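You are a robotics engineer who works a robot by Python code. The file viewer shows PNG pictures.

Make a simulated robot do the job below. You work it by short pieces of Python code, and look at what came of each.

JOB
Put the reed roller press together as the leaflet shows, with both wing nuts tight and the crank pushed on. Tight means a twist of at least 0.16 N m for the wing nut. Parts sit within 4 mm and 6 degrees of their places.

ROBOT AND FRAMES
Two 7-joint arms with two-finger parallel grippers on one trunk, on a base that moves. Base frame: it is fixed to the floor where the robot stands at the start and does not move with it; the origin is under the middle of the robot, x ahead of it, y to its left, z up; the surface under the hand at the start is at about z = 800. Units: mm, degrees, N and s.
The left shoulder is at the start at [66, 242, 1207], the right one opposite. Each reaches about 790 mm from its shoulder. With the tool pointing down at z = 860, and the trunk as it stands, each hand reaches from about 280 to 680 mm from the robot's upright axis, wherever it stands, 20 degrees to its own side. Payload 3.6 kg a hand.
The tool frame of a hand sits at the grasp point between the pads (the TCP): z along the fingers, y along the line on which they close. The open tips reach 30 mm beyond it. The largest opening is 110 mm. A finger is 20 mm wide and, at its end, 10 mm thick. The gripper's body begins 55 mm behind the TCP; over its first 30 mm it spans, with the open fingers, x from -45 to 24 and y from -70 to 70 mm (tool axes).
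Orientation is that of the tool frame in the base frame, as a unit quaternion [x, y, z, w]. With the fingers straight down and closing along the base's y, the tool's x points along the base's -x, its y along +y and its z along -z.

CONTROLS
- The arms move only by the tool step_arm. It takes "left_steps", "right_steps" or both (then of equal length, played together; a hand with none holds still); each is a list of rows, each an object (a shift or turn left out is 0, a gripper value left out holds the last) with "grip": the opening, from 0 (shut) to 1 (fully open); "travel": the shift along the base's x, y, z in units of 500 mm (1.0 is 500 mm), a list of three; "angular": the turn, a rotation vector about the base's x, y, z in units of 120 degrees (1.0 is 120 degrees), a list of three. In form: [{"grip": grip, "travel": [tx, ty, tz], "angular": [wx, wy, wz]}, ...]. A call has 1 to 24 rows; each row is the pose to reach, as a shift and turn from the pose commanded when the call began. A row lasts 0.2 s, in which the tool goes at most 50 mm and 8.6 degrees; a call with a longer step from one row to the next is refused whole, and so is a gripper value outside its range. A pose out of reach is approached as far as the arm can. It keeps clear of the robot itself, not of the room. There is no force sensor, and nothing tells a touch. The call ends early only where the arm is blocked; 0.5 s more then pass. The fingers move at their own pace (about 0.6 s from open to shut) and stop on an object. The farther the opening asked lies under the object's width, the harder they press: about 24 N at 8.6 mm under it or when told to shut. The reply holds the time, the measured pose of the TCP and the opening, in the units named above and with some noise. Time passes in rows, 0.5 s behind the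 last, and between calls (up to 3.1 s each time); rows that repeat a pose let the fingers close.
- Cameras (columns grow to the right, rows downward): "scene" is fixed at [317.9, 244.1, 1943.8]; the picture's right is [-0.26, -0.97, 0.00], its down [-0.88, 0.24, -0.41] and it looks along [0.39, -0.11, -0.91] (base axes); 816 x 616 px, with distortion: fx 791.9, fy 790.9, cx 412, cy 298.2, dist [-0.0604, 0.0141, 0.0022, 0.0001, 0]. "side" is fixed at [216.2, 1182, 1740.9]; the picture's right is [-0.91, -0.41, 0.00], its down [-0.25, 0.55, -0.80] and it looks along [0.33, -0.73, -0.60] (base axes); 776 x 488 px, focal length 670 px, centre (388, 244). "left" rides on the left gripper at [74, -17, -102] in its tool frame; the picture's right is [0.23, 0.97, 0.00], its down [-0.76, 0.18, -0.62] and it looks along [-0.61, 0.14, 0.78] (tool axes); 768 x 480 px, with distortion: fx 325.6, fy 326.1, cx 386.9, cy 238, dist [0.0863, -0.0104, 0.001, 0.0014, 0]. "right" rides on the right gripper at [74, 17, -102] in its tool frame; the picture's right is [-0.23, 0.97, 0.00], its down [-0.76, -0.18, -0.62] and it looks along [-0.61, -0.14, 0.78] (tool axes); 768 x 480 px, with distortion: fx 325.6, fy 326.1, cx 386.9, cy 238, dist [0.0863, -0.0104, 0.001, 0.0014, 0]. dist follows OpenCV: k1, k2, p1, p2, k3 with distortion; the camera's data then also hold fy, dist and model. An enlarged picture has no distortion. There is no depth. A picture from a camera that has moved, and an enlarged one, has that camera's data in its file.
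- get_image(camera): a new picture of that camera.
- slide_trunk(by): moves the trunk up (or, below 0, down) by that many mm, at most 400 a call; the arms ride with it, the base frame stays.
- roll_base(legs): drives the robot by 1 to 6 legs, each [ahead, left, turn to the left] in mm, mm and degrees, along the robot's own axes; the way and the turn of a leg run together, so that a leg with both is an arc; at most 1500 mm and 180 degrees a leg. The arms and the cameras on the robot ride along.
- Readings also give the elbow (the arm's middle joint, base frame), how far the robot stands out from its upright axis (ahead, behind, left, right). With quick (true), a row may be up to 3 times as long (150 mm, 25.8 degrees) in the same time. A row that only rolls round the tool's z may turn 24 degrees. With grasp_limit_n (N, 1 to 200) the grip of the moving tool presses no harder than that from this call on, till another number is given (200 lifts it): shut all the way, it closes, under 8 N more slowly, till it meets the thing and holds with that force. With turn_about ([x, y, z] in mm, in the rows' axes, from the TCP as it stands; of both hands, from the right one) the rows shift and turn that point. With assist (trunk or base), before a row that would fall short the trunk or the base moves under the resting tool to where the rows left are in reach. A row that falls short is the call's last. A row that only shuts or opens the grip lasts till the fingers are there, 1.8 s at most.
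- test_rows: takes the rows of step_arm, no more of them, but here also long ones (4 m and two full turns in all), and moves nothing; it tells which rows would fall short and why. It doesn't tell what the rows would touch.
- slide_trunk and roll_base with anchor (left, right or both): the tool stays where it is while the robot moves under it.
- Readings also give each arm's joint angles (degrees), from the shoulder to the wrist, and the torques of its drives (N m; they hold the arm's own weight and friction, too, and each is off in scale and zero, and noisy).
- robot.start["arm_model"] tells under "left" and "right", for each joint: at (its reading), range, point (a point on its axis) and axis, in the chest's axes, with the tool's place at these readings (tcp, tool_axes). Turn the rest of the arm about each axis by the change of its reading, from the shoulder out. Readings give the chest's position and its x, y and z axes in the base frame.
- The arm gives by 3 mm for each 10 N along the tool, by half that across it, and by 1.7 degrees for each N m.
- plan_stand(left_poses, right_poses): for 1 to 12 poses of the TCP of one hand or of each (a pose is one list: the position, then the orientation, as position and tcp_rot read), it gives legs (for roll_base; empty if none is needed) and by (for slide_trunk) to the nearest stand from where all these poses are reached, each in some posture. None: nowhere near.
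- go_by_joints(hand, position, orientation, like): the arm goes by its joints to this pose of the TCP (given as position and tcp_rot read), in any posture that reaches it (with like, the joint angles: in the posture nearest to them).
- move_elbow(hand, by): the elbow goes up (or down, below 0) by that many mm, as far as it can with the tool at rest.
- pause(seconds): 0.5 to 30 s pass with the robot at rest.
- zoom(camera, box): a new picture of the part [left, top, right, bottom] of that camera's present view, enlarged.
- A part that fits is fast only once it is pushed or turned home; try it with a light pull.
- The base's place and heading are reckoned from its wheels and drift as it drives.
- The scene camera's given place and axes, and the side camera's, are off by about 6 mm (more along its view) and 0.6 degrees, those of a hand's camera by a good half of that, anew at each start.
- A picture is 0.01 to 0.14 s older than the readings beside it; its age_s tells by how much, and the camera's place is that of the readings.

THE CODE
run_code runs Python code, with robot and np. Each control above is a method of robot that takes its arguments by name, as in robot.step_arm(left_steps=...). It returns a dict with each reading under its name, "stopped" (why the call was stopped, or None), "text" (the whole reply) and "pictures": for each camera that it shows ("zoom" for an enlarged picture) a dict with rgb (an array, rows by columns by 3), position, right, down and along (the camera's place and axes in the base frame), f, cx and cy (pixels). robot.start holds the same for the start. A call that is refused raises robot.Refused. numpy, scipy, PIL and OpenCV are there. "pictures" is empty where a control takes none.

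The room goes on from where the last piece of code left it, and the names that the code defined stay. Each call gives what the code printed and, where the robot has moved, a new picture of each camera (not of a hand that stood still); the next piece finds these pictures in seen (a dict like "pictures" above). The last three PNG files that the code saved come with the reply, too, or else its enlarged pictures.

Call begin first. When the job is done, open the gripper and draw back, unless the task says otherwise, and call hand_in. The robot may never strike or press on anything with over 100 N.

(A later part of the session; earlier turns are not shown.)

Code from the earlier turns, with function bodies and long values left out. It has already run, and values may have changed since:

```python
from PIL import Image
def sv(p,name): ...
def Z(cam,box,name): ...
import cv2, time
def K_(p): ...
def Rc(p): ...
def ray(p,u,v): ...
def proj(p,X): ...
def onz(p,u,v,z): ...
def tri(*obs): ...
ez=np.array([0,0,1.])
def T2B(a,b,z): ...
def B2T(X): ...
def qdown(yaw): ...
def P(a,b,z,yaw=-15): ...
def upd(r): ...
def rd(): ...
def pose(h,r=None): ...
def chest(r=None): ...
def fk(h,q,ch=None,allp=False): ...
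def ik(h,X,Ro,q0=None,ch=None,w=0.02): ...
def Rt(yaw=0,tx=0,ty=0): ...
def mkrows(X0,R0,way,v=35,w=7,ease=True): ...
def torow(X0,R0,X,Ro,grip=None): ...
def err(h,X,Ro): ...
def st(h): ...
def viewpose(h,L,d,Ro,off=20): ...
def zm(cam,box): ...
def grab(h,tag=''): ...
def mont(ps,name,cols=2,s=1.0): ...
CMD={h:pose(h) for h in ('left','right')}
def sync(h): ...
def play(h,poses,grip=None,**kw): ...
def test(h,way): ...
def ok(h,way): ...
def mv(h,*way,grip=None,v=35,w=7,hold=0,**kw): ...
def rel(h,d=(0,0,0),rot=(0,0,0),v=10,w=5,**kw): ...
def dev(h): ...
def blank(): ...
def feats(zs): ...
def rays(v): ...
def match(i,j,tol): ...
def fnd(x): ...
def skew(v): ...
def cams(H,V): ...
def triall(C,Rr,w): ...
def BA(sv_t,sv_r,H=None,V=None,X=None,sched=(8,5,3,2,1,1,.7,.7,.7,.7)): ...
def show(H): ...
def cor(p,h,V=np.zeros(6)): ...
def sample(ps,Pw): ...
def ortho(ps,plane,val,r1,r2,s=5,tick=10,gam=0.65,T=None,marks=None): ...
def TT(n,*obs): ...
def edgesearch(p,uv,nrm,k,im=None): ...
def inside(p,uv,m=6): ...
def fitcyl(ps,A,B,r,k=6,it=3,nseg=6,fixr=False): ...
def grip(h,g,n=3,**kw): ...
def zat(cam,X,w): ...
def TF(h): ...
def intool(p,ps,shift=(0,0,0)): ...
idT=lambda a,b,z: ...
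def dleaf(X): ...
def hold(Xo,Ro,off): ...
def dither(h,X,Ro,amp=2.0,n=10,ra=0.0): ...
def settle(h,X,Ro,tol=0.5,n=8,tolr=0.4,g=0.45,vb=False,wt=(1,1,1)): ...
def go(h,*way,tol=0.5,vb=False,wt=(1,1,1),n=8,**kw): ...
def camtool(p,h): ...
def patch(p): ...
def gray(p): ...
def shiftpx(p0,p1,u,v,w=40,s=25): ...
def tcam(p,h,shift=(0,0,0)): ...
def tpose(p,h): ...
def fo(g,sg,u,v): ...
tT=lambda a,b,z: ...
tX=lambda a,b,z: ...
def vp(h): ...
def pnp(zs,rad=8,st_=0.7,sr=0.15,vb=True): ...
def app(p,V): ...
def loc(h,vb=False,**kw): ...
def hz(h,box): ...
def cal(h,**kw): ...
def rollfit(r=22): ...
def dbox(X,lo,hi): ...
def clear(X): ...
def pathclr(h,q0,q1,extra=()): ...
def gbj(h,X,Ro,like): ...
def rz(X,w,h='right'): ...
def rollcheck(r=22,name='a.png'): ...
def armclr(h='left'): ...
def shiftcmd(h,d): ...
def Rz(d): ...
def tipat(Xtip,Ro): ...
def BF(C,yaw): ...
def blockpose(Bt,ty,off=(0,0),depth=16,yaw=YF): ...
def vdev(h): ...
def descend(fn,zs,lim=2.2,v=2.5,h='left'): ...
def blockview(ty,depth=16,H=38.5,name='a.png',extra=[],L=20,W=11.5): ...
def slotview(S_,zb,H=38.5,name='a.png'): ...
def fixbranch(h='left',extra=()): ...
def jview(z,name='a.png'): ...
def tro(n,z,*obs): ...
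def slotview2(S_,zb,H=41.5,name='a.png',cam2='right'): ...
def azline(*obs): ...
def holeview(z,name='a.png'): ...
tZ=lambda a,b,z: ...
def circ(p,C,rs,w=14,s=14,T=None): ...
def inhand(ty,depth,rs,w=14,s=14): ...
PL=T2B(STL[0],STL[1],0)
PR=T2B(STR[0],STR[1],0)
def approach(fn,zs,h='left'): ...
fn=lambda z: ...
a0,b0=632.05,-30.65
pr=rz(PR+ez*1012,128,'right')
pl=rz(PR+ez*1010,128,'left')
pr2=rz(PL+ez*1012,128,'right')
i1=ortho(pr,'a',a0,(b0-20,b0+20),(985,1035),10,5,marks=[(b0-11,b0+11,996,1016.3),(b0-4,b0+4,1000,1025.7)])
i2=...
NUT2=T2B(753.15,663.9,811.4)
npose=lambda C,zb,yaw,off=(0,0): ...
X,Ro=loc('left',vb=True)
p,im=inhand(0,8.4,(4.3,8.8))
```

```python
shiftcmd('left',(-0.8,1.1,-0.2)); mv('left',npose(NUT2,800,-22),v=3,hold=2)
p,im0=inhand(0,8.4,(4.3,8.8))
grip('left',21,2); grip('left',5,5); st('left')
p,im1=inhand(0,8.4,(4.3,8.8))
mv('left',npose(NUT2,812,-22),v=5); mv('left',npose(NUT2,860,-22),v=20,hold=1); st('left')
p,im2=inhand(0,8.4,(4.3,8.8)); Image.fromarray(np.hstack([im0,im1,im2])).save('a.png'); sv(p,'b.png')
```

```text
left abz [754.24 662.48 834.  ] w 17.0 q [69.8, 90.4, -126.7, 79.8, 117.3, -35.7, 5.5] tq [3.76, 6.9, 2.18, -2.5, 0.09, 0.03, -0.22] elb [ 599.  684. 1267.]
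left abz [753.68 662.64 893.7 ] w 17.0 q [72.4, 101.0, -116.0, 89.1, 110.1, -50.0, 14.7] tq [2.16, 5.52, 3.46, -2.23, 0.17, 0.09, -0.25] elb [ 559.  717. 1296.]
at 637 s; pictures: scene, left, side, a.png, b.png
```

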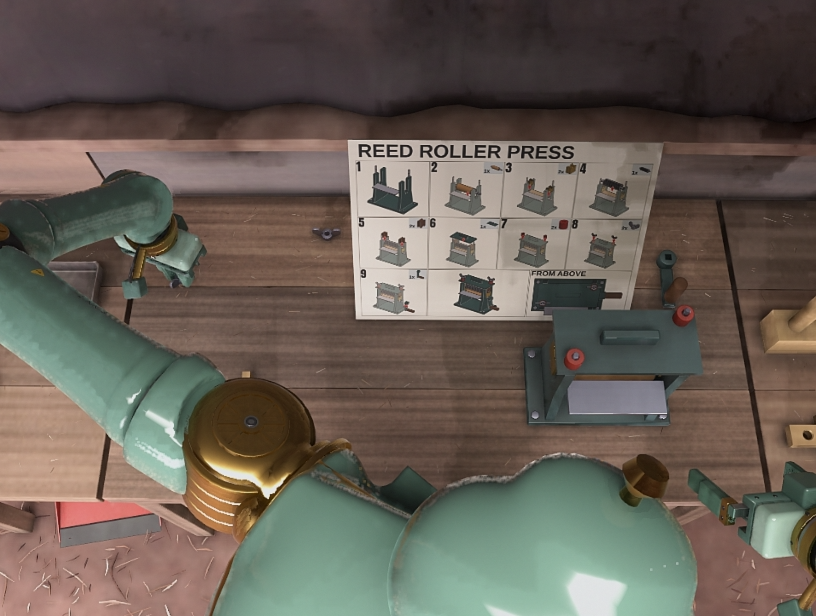

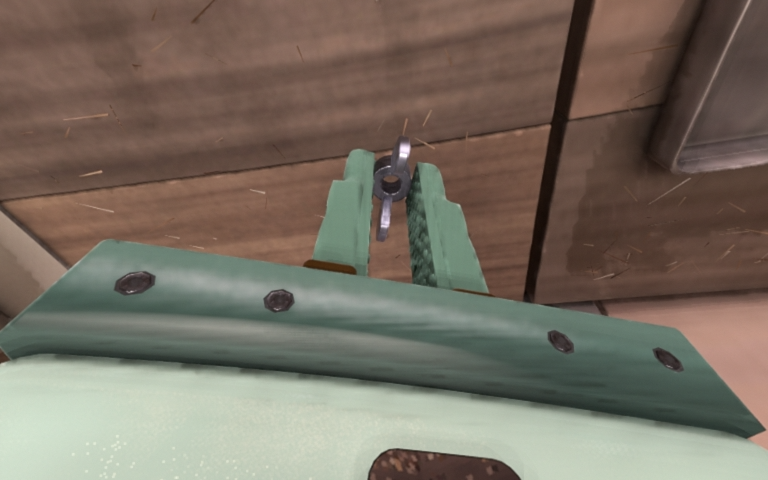

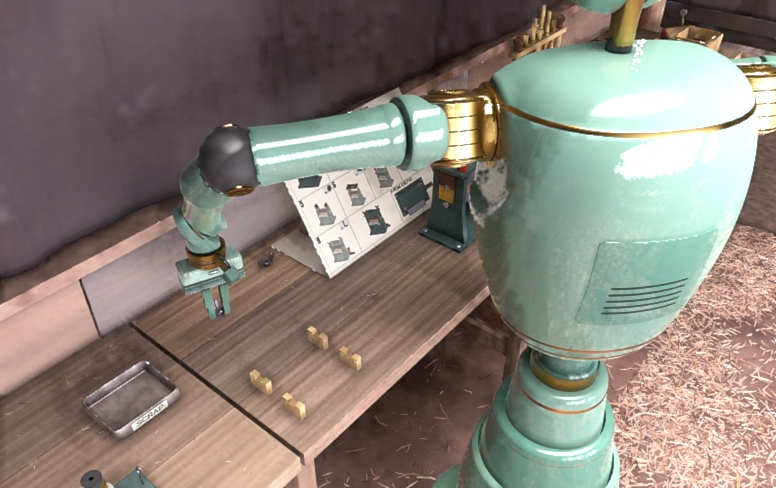

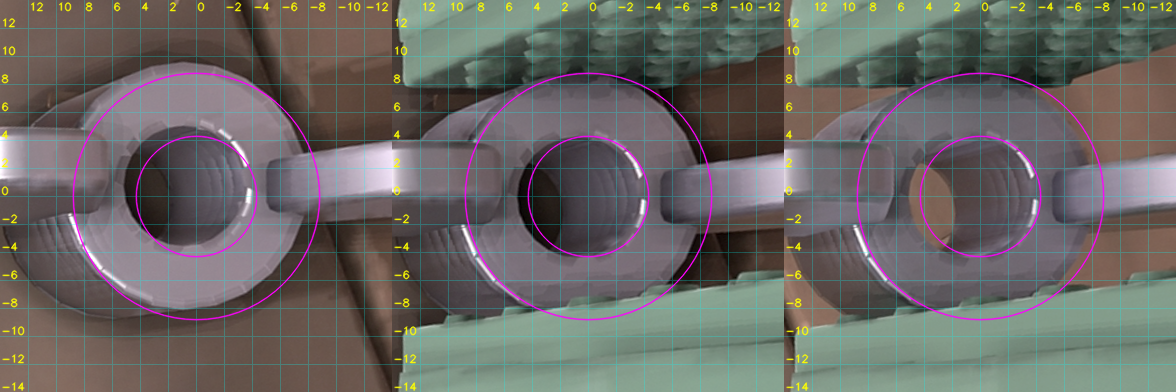

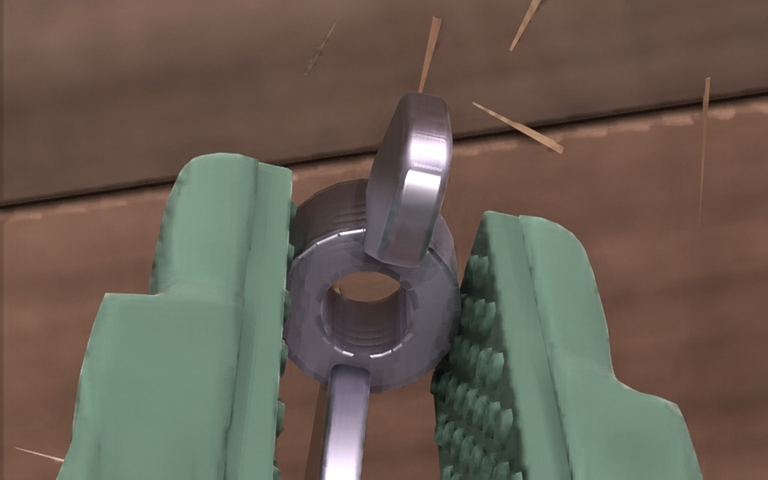

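```python
mv('left',(T2B(740,580,1030),Rt(-22,0,0)),v=40,hold=1); st('left'); fixbranch()
mv('left',(T2B(715,400,1090),Rt(-30,0,0)),(T2B(630,220,1120),Rt(-40,0,0)),v=45); st('left')
q0=np.array(rd()['left_joint angles'])
for P_ in (PR,PL):
  for yw in (20,0,-60,-120,-180,-240):
    X,Ro=npose(P_,1020,yw); q,e=ik('left',X,Ro,list(q0[:6])+[130+yw]); print(yw,q.round(),round(e,2))
print(test('left',[npose(PR,1070,-60),npose(PR,1016,-60)]))
```

```text
left abz [ 740.91  578.16 1031.7 ] w 17.0 q [71.6, 111.2, -88.2, 113.1, 113.4, -81.8, 43.0] tq [2.58, 4.99, 5.66, -1.61, 0.22, -0.08, -0.16] elb [ 520.  735. 1325.]
[71.6, 111.2, -88.2, 113.1, 113.4, -81.8, 43.0] [  96.  112. -105.  113.  113.  -94.   47.] 0.0 (136, array([3., 0.]))
None (array([ 0.06,  0.94, -0.6 ]), array([-0.11,  0.12,  0.17]))
left abz [ 630.17  220.62 1117.7 ] w 17.0 q [97.5, 54.0, -89.8, 123.7, 129.4, -111.2, 105.6] tq [12.46, -0.03, 5.48, -1.29, 0.16, 0.02, -0.24] elb [ 699.  502. 1302.]
20 [  90.    7.  -92.   63.  120. -104.  149.] 0.02
0 [  90.    6.  -92.   63.  120. -104.  129.] 0.02
-60 [  90.    7.  -92.   63.  120. -104.   69.] 0.02
-120 [  90.    7.  -92.   63.  120. -104.    9.] 0.02
-180 [  90.    7.  -92.   63.  120. -104.  -51.] 0.02
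-240 [  90.    7.  -92.   63.  120. -104. -111.] 0.02
20 [ 94.  31. -98. 112. 117. -99. 171.] 0.01
0 [  91.   31.  -95.  112.  117. -103.  153.] 0.01
-60 [  91.   31.  -95.  112.  117. -103.   93.] 0.01
-120 [  91.   31.  -95.  112.  117. -103.   33.] 0.01
-180 [  91.   31.  -95.  112.  117. -103.  -27.] 0.01
-240 [  91.   31.  -95.  112.  117. -103.  -87.] 0.01
every row is in reach
at 643 s; pictures: scene, left, side
```

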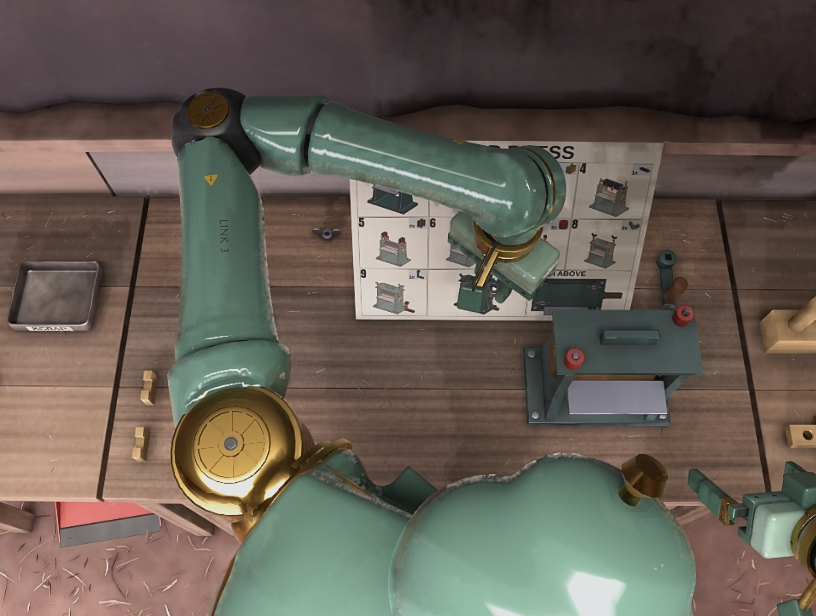

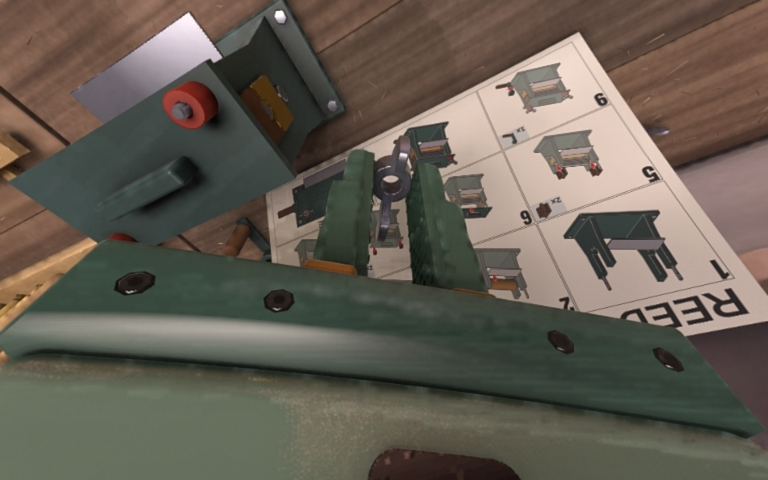

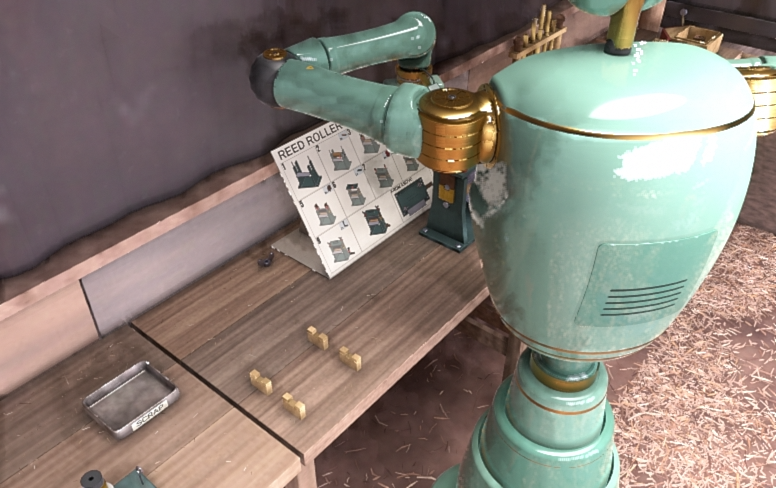

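```python
ON=(0.5,0.0)
fn=lambda z,yw=-90: npose(PR,z,yw,ON)
mv('left',fn(1075),v=35,w=8); mv('left',fn(1036),v=12,hold=1); cal('left'); mv('left',fn(1033),v=3,hold=1); X,Ro=loc('left'); print(B2T(X-CMD['left'][0]),B2T(np.degrees((Ro*CMD['left'][1].inv()).as_rotvec())))
loc('right',vb=True)
def nview(P_,zb,nm='a.png',lz=True):
    a0,b0,_=B2T(P_); pr=rz(P_+ez*(zb+8),128,'right')
    i1=ortho(pr,'a',a0,(b0-28,b0+28),(zb-18,zb+32),12,5,marks=[(b0-8.8,b0+8.8,zb,zb+11.3),(b0-4,b0+4,1000,1025.7)])
    if lz:
        p,i2=inhand(0,8.4,(4.3,8.8),w=18,s=16); i2=cv2.resize(i2,(i1.shape[0],i1.shape[0])); i1=np.hstack([i1,i2])
    if nm: Image.fromarray(i1).save(nm)
    return i1
nview(PR,1033); st('left')
```

```text
cal 132 [ 0.34  0.69 -0.7 ] [-0.13 -0.08  0.11]
[ 0.26  0.14 -0.06] [-0.15 -0.02  0.14]
loc right 174 [ 0.4  -0.52  0.74] [-0.06 -0.1   0.06]
left abz [ 632.68  -32.15 1066.4 ] w 17.0 q [84.4, 6.0, -79.4, 63.4, 115.3, -115.2, 43.9] tq [19.03, -1.24, 5.13, 0.68, 0.09, 0.07, -0.21] elb [ 632.  258. 1243.]
at 649 s; pictures: scene, left, side, a.png
```

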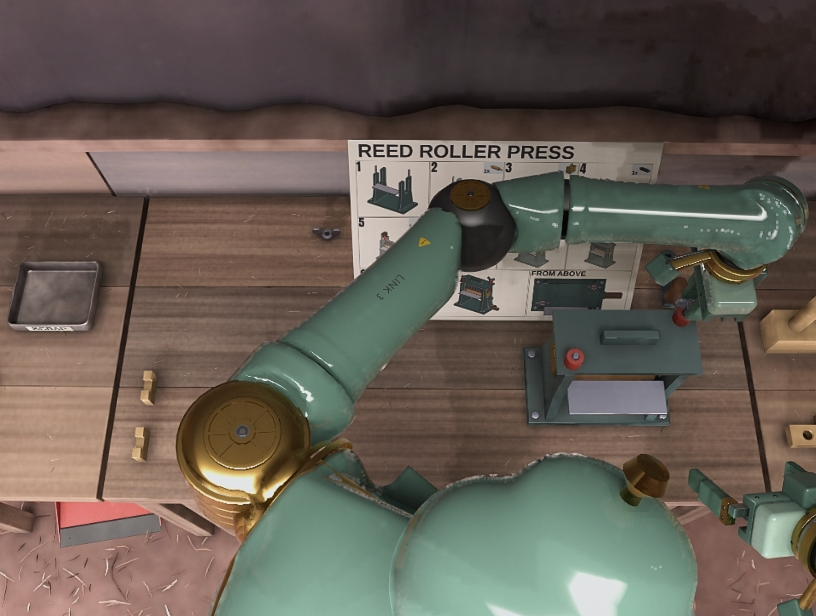

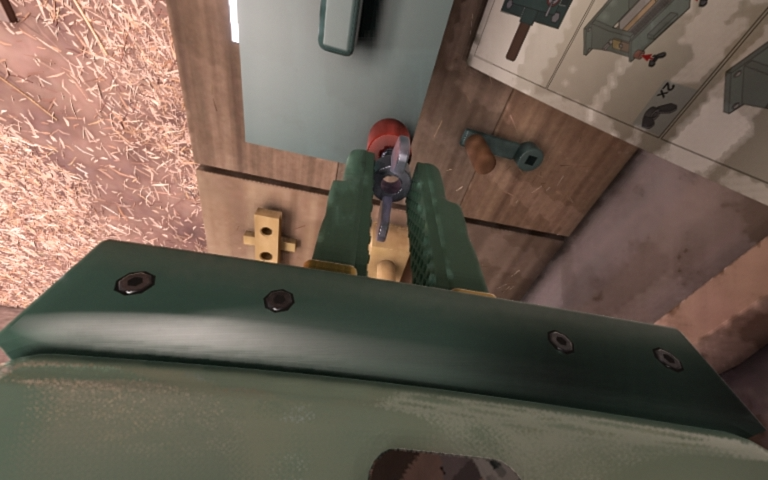

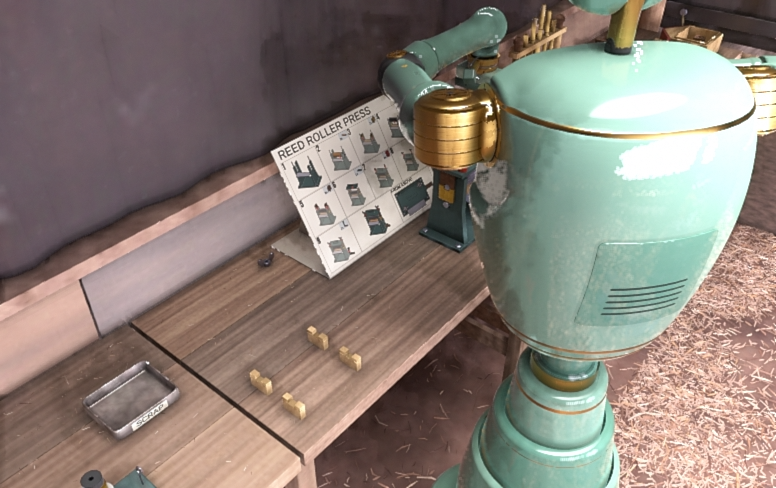

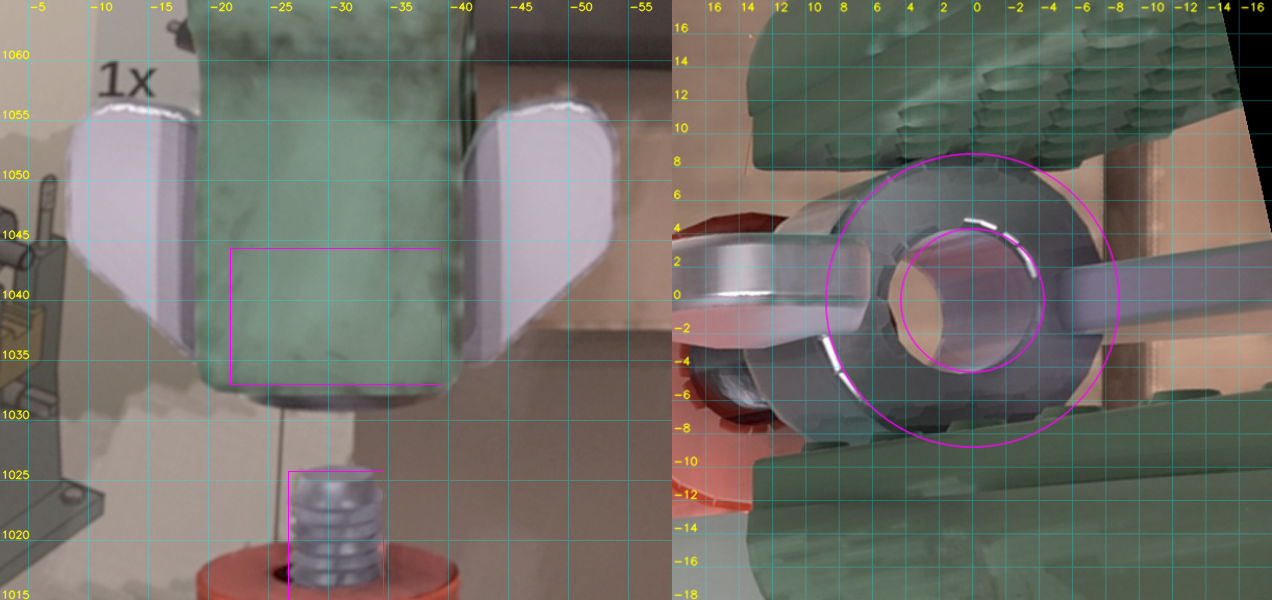

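```python
ON=(-0.2,0.0)
mv('left',fn(1033,-45),fn(1033,0),w=8,hold=2); st('left'); X,Ro=loc('left'); print(B2T(X-CMD['left'][0]),B2T(np.degrees((Ro*CMD['left'][1].inv()).as_rotvec())))
nview(PR,1033)
```

```text
left abz [ 632.62  -31.54 1067.3 ] w 17.0 q [90.6, 6.3, -90.8, 62.7, 121.4, -106.0, 129.4] tq [19.03, -0.67, 5.08, -0.6, 0.11, 0.01, -0.25] elb [ 632.  257. 1269.]
[ 0.19 -0.7   0.49] [ 0.11  0.13 -0.13]
at 652 s; pictures: scene, left, side, a.png
```

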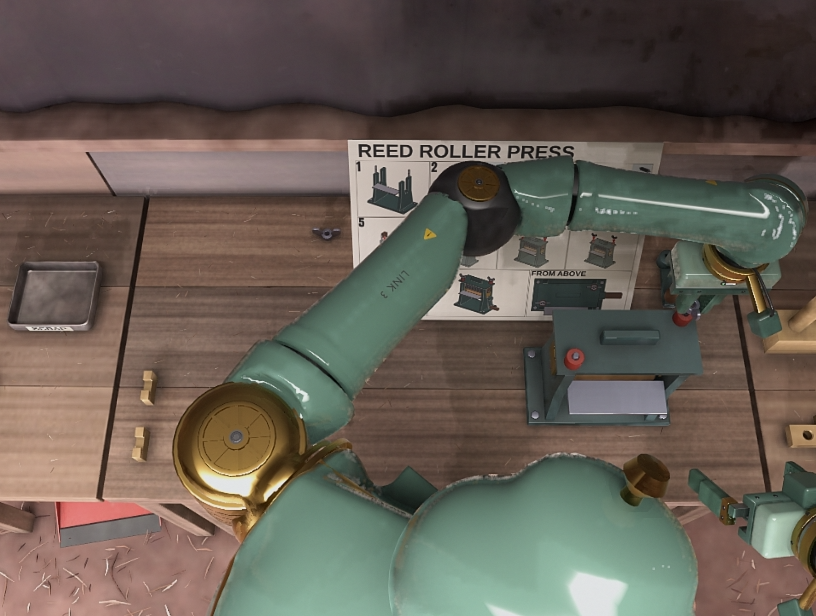

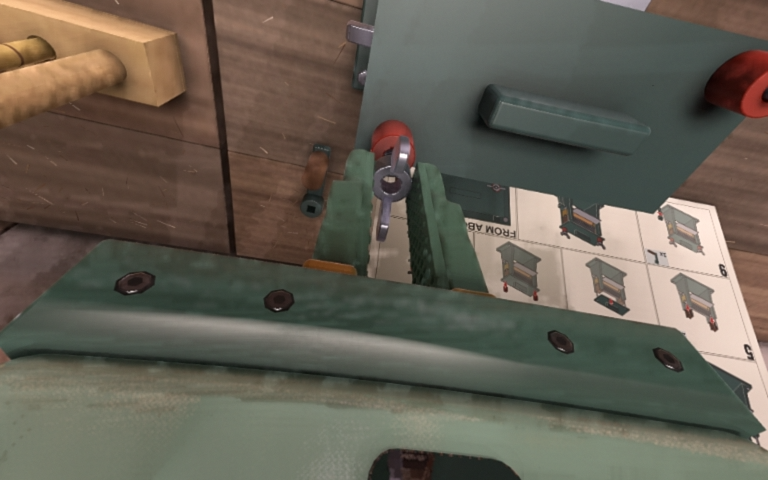

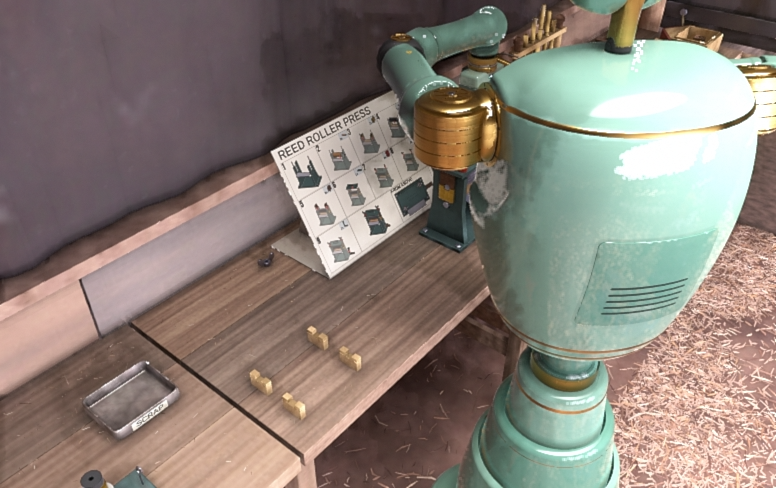

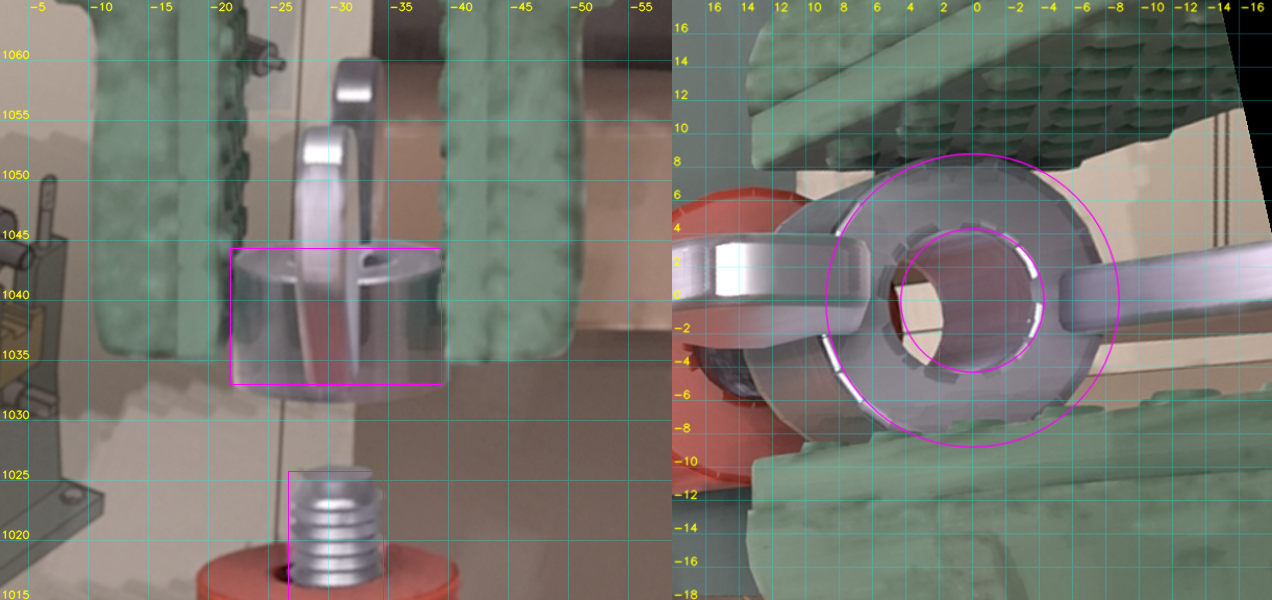

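```python
shiftcmd('left',(0.2,-0.4,0.3))
mv('left',fn(1031,25),w=7,hold=1); st('left')
f25=lambda z: fn(z,25)
descend(f25,[1028,1026,1024.5,1023,1021.5],lim=1.8,v=1.5)
X,Ro=loc('left'); print(B2T(X),B2T(X-CMD['left'][0])); nview(PR,1025)
```

```text
left abz [ 631.05  -30.72 1063.7 ] w 17.0 q [92.5, 6.6, -94.7, 63.5, 122.7, -102.1, 153.3] tq [19.1, 0.2, 4.83, -1.04, 0.09, 0.1, -0.19] elb [ 636.  258. 1282.]
1028 [-0.47 -0.21  0.78] [ 0.39 -1.42  0.2 ] [19.69, -0.26, 5.0, -1.19, 0.07, 0.1, -0.21]
1026 [-0.65 -0.2   0.42] [ 0.99 -0.95 -0.4 ] [19.42, -0.07, 5.17, -1.37, 0.15, 0.07, -0.24]
1024.5 [-0.65  0.44  0.93] [-0.39  0.34  0.  ] [19.35, 0.08, 5.03, -0.98, 0.18, 0.08, -0.26]
1023 [-0.87 -0.37  0.65] [-1.21 -0.09  0.8 ] [17.91, -1.24, 4.77, -0.71, 0.32, 0.21, -0.25]
1021.5 [-0.85 -0.26  2.15] [-1.23  0.01  2.3 ] [16.48, -1.16, 4.18, -0.69, 0.65, 0.06, -0.19]
HELD UP
[ 631.53  -31.03 1056.58] [-0.34 -0.3   2.08]
at 658 s; pictures: scene, left, side, a.png
```

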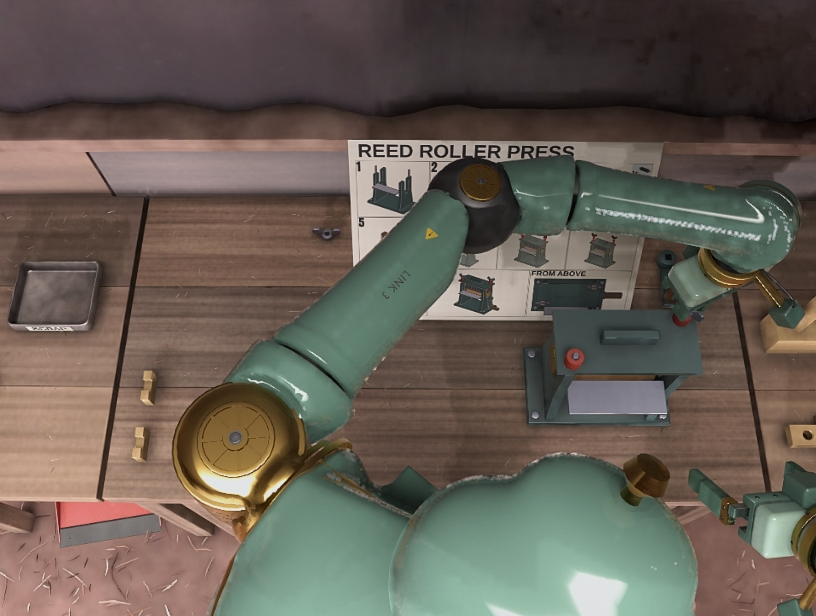

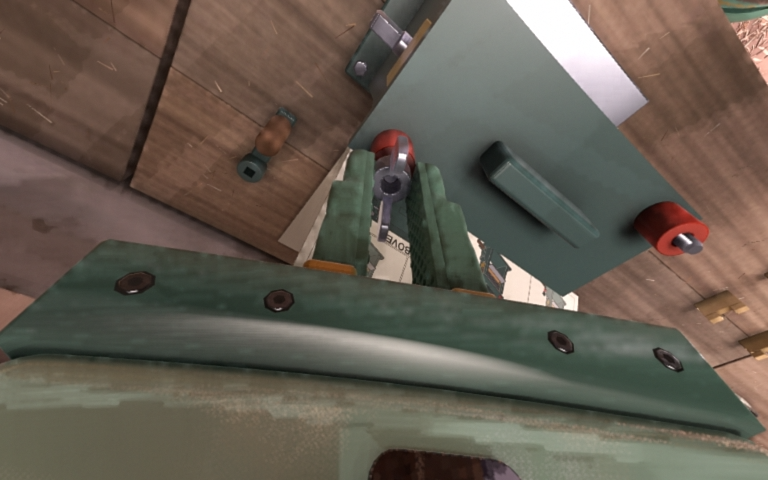

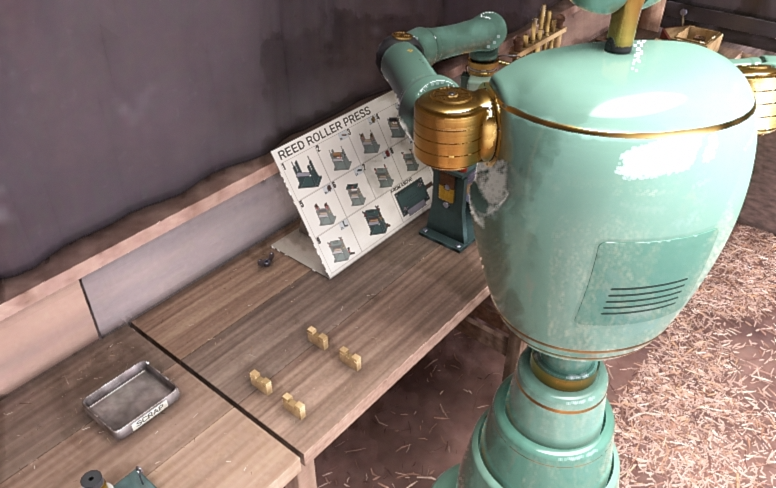

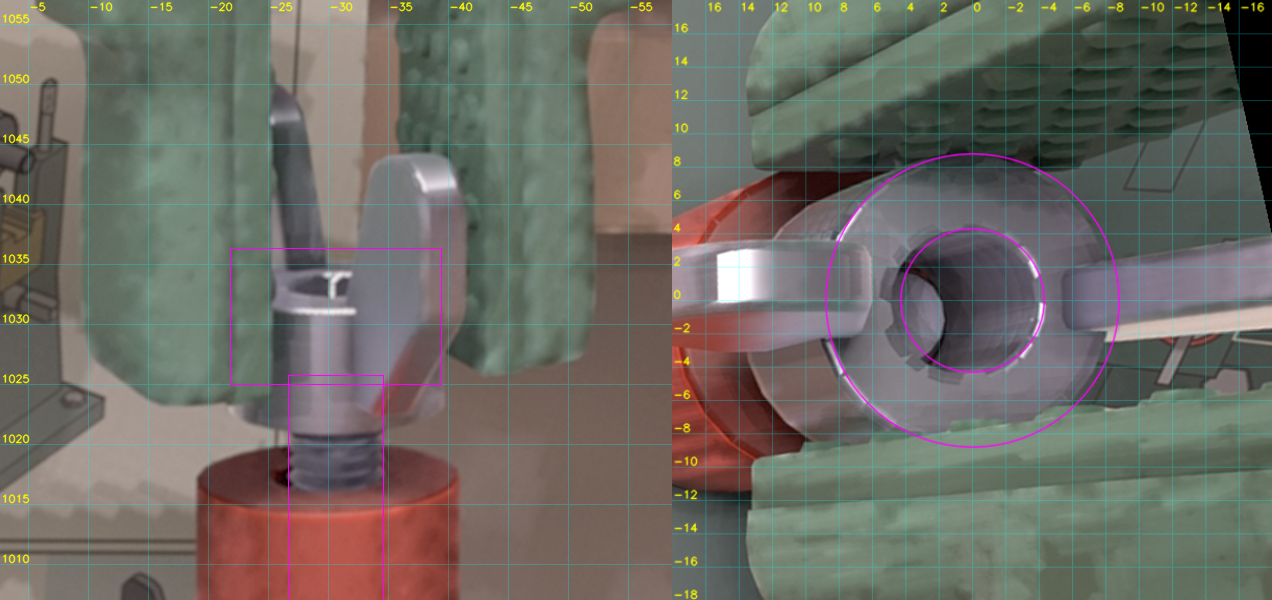

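```python
def tq7(n=4,h='left'):
    out=[]
    for i in range(n):
        r=robot.get_image(camera=h)
        if h+'_joint torques' in r: out.append(r[h+'_joint torques'][6])
    return np.mean(out) if out else None
r=robot.get_image(camera='left'); print([k for k in r.keys()])
def turn(P_,y0,y1,z0,z1,step=45,w=7,lim=0.15,off=None,vb=True):
    off=ON if off is None else off
    n=int(np.ceil(abs(y1-y0)/step)); log=[]
    for i in range(1,n+1):
        y=y0+(y1-y0)*i/n; z=z0+(z1-z0)*i/n
        play('left',mkrows(*CMD['left'],[npose(P_,z,y,off)],35,w)); r=rd(); d,do=dev('left'); t=r['left_joint torques']
        if vb: print('%.0f z%.1f'%(y,z),d,do,'q7',r['left_joint angles'][6],'t1',t[0],'t7',t[6])
        if abs(t[6]+0.22)>lim: print('TORQUE'); return y
    return y
turn(PR,25,-90,1021.7,1021.3,step=30)
nview(PR,1023)
```

```text
['stopped', 'text', 'taken', 'pictures']
-4 z1021.6 [-1.36  0.08  2.1 ] [-0.33 -0.15  0.11] q7 126.0 t1 16.46 t7 -0.24
-32 z1021.5 [-1.08 -0.03  2.  ] [ 0.17  0.32 -0.04] q7 98.0 t1 16.69 t7 -0.24
-61 z1021.4 [-1.1   0.12  2.  ] [0.09 0.21 0.06] q7 70.7 t1 16.82 t7 -0.28
-90 z1021.3 [-1.23  0.19  2.  ] [-0.14 -0.18  0.05] q7 43.4 t1 16.05 t7 -0.26
at 665 s; pictures: scene, left, side, a.png
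```

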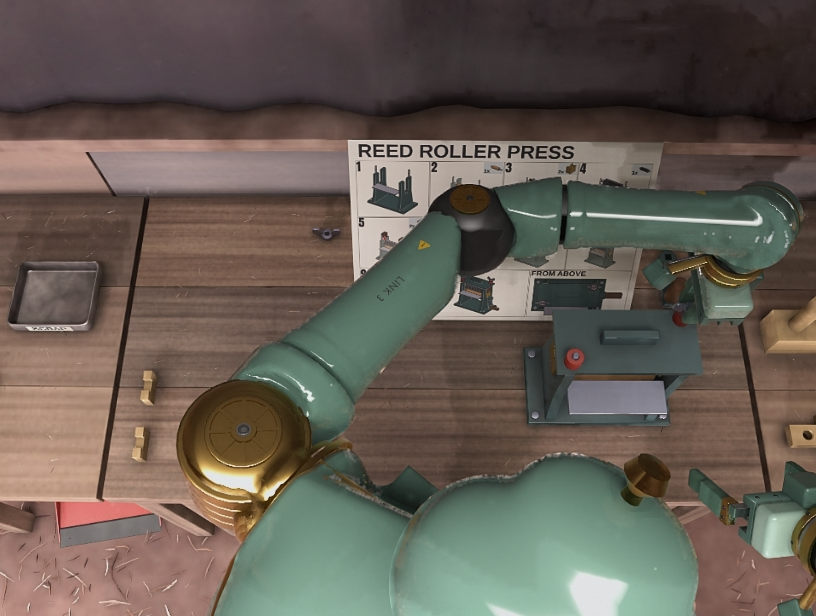

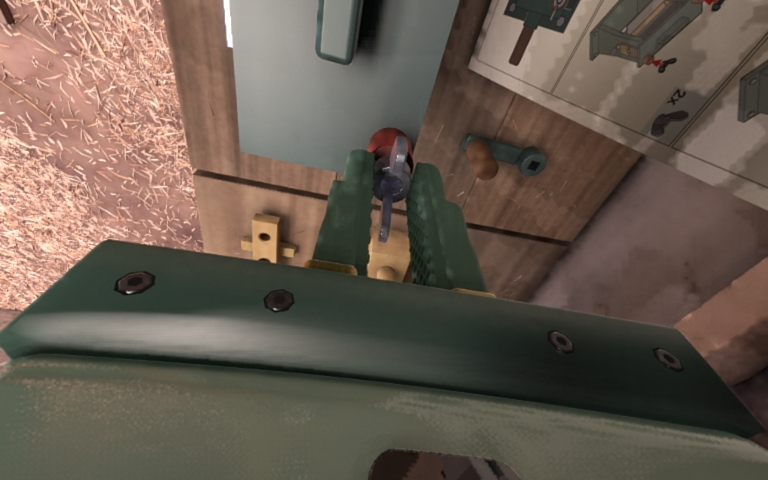

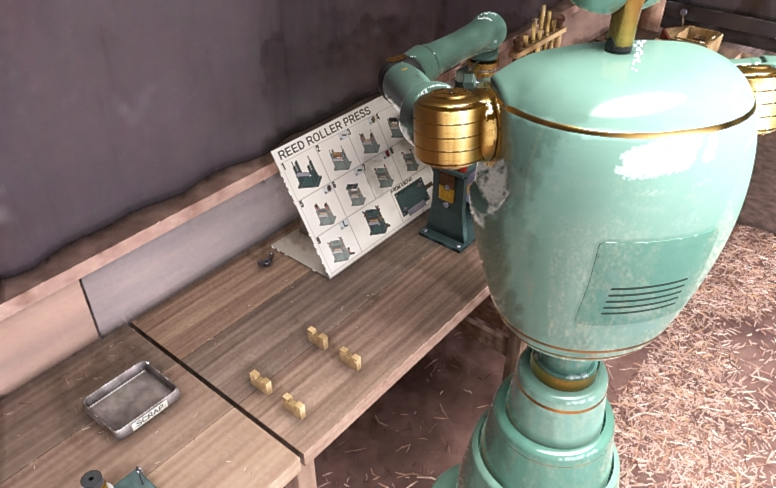

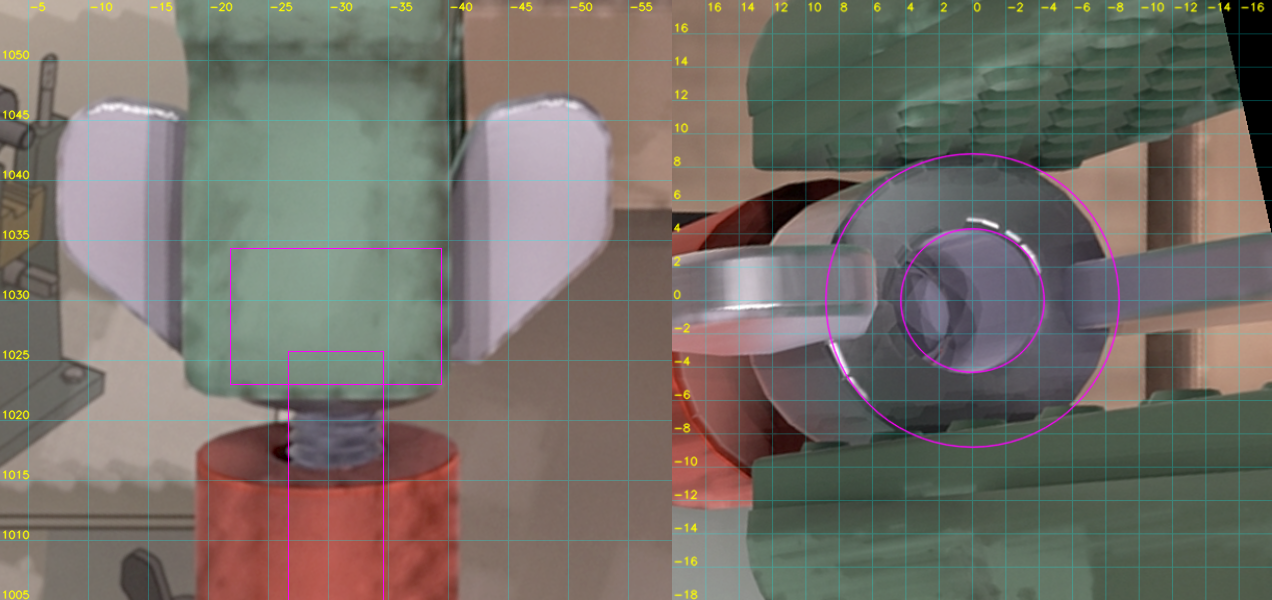

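```python
i0=nview(PR,1023,None,False)
print(test('left',[npose(PR,1021,-180,ON),npose(PR,1020.7,-270,ON)]))
turn(PR,-90,-270,1021.3,1020.7,step=45)
i1=nview(PR,1023,None,False); Image.fromarray(np.hstack([i0,i1])).save('a.png'); st('left')
```

```text
every row is in reach
-135 z1021.1 [ 0.38 -0.11  2.55] [ 0.02 -0.26  0.27] q7 0.3 t1 16.2 t7 -0.26
-180 z1021.0 [ 0.43 -0.36  2.4 ] [ 0.19 -0.55  0.3 ] q7 -43.4 t1 16.94 t7 -0.26
-225 z1020.9 [ 0.32 -0.36  2.35] [-0.23 -0.41  0.41] q7 -87.2 t1 16.04 t7 -0.26
-270 z1020.7 [0.62 0.26 2.6 ] [-0.39 -0.13  0.14] q7 -131.5 t1 16.22 t7 -0.24
left abz [ 632.68  -30.59 1056.3 ] w 16.9 q [72.4, 2.0, -59.1, 63.5, 104.0, -131.4, -131.5] tq [16.22, -1.75, 3.19, 2.19, 0.47, -0.03, -0.24] elb [ 610.  251. 1188.]
at 673 s; pictures: scene, left, side, a.png
```

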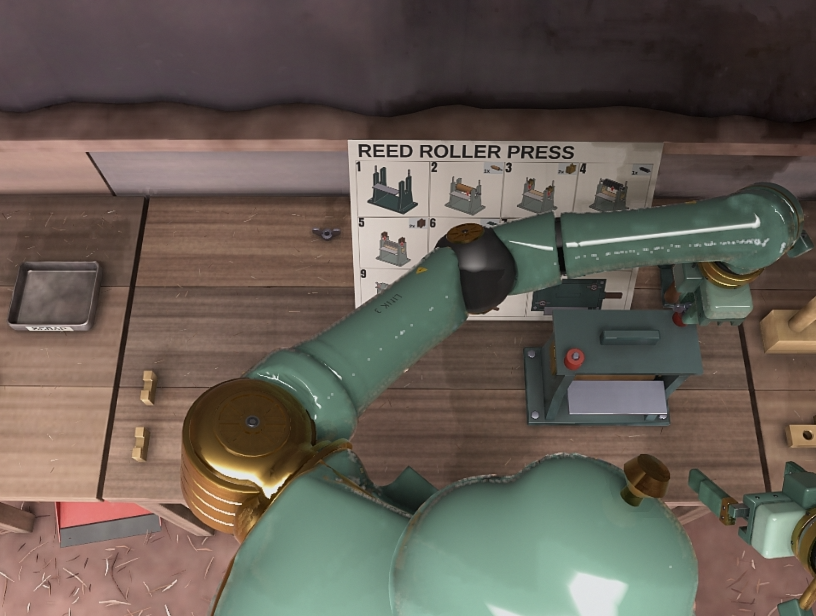

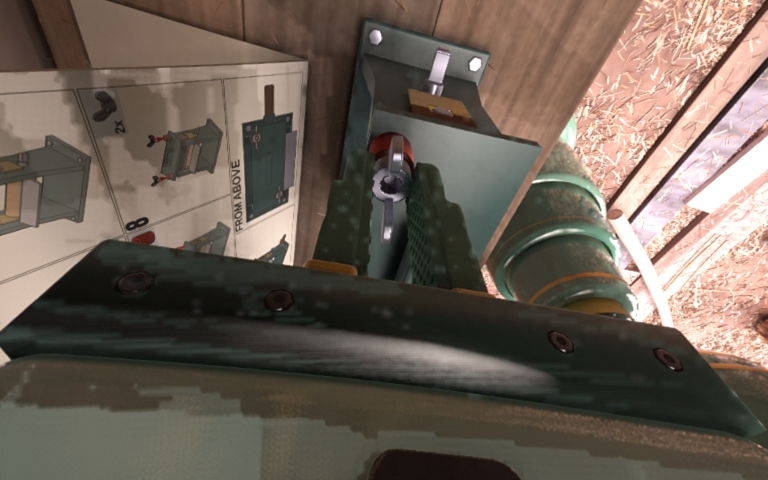

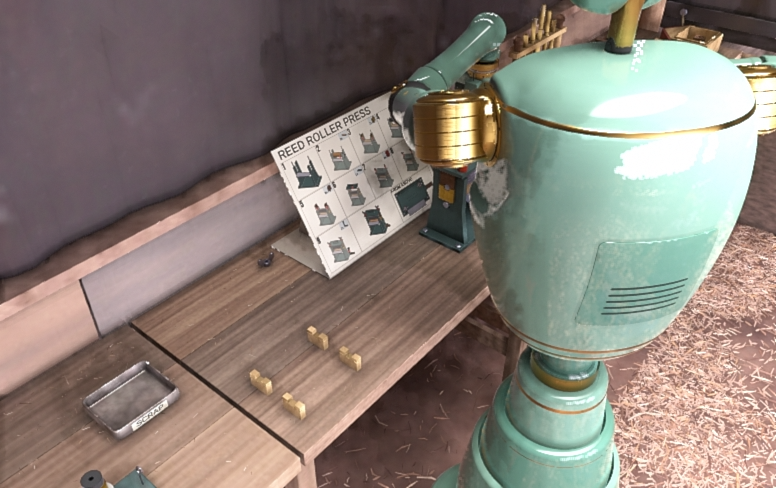

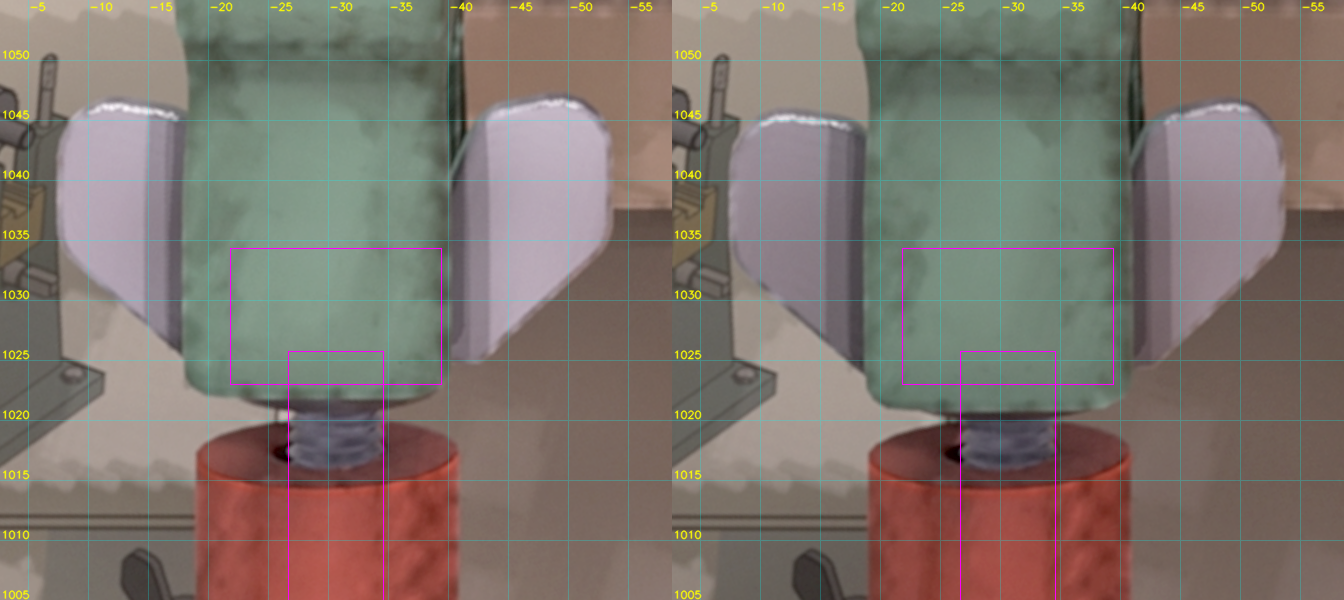

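```python
mv('left',npose(PR,1025.6,-270,ON),v=1.5,hold=2); print(dev('left'),vdev('left'),rd()['left_joint torques'])
i2=nview(PR,1023,None,False)
mv('left',npose(PR,1022.6,-270,ON),v=1.5,hold=1); print(dev('left'),rd()['left_joint torques'])
Image.fromarray(np.hstack([i1,i2])).save('a.png')
```

```text
(array([ 0.72,  0.28, -2.3 ]), array([-0.25,  0.05,  0.05])) [ 0.09 -0.58 -4.15] [23.15, -3.17, 5.73, 3.5, 0.44, -0.11, -0.24]
(array([0.72, 0.28, 0.7 ]), array([-0.25,  0.05,  0.05])) [18.72, -1.65, 3.66, 1.94, 0.4, -0.04, -0.16]
at 675 s; pictures: scene, side, a.png
```

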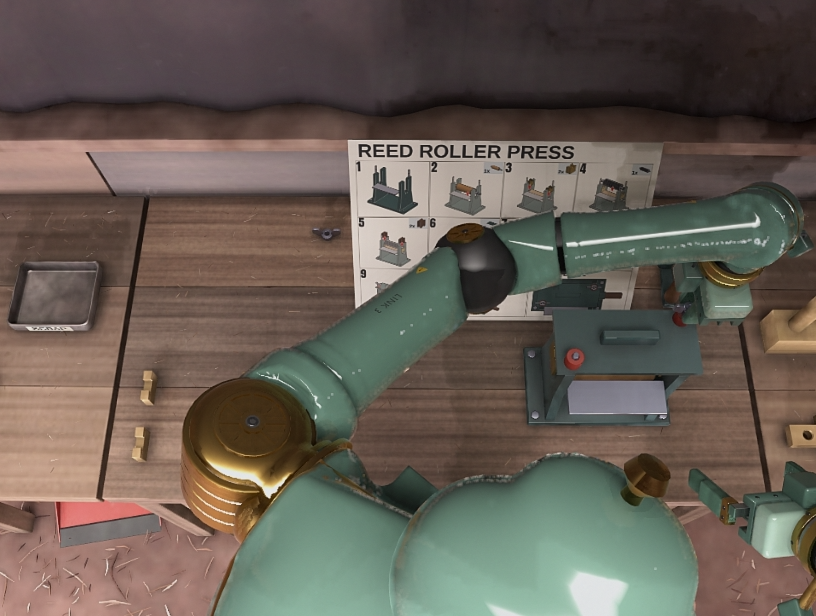

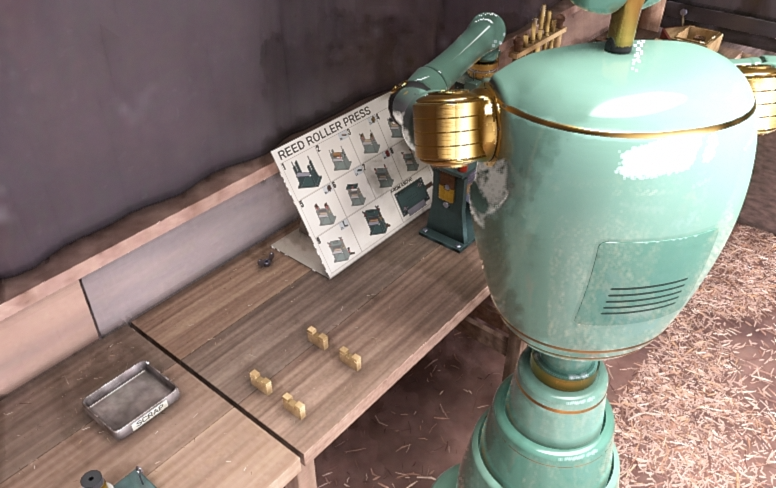

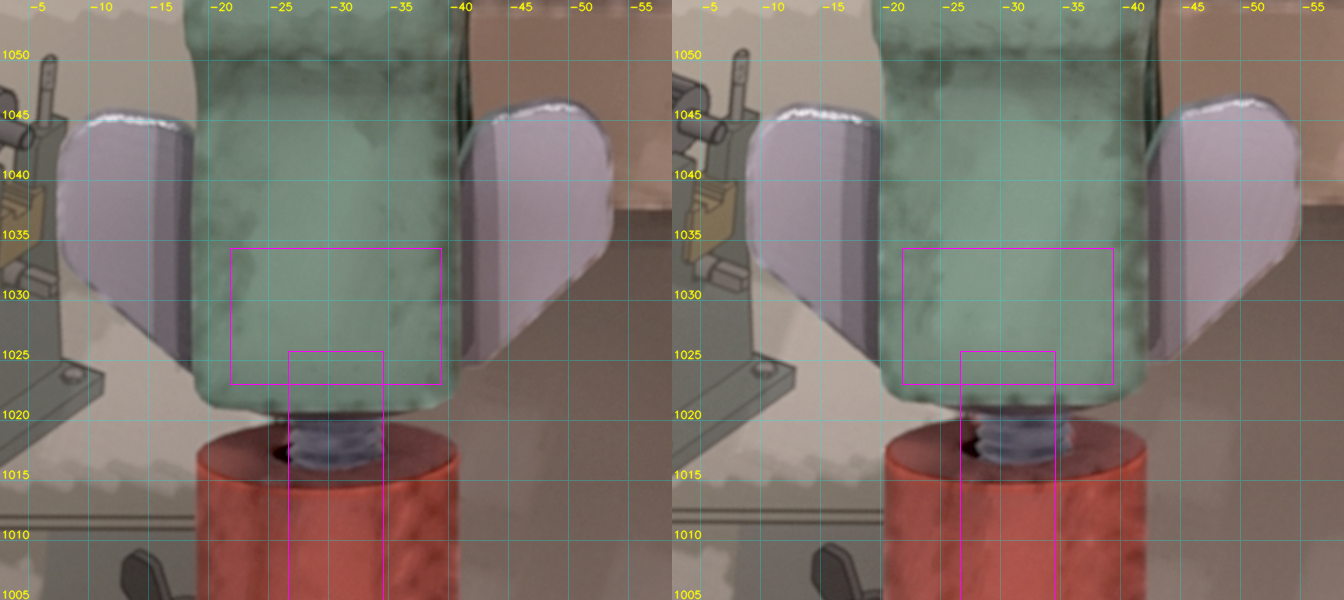

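```python
ON=(0,0)
def regrip(P_,y0,y1,z,lift=3):
    grip('left',56,3)
    ws=[npose(P_,z+lift,y) for y in np.linspace(y0,y1,3)[1:]]
    ps=mkrows(*CMD['left'],[npose(P_,z+lift,y0)],3,8)+mkrows(*npose(P_,z+lift,y0),ws,35,8.3,ease=False)
    play('left',ps); mv('left',npose(P_,z,y1),v=2,hold=1)
    p,im=inhand(0,6.5,(4.3,8.8),w=22,s=8); d=dev('left')[0]
    grip('left',24,2); grip('left',5,4); print('regrip',d,'w',rd()['left_gripper_width'],rd()['left_joint torques'][6])
    return im
ims=[]; zb=1022.6
ims.append(regrip(PR,-270,-87,zb))
ims.append(inhand(0,6.5,(4.3,8.8),w=22,s=8)[1])
turn(PR,-87,-267,zb-0.3,zb-0.9,step=60,w=8); zb-=0.625
ims.append(inhand(0,6.5,(4.3,8.8),w=22,s=8)[1])
Image.fromarray(np.hstack(ims)).save('b.png'); nview(PR,zb,'a.png',False);
```

```text
regrip [-0.65  0.54  0.3 ] w 16.8 -0.23
-147 z1022.1 [-0.97 -0.17  1.1 ] [ 0.05 -0.1  -0.05] q7 -12.4 t1 18.24 t7 -0.25
-207 z1021.9 [-1.09 -0.51  1.1 ] [-0.05 -0.46  0.06] q7 -70.4 t1 17.06 t7 -0.28
-267 z1021.7 [-1.38 -0.58  1.1 ] [-0.23 -0.12 -0.02] q7 -129.2 t1 18.72 t7 -0.24
at 692 s; pictures: scene, side, b.png, a.png
```

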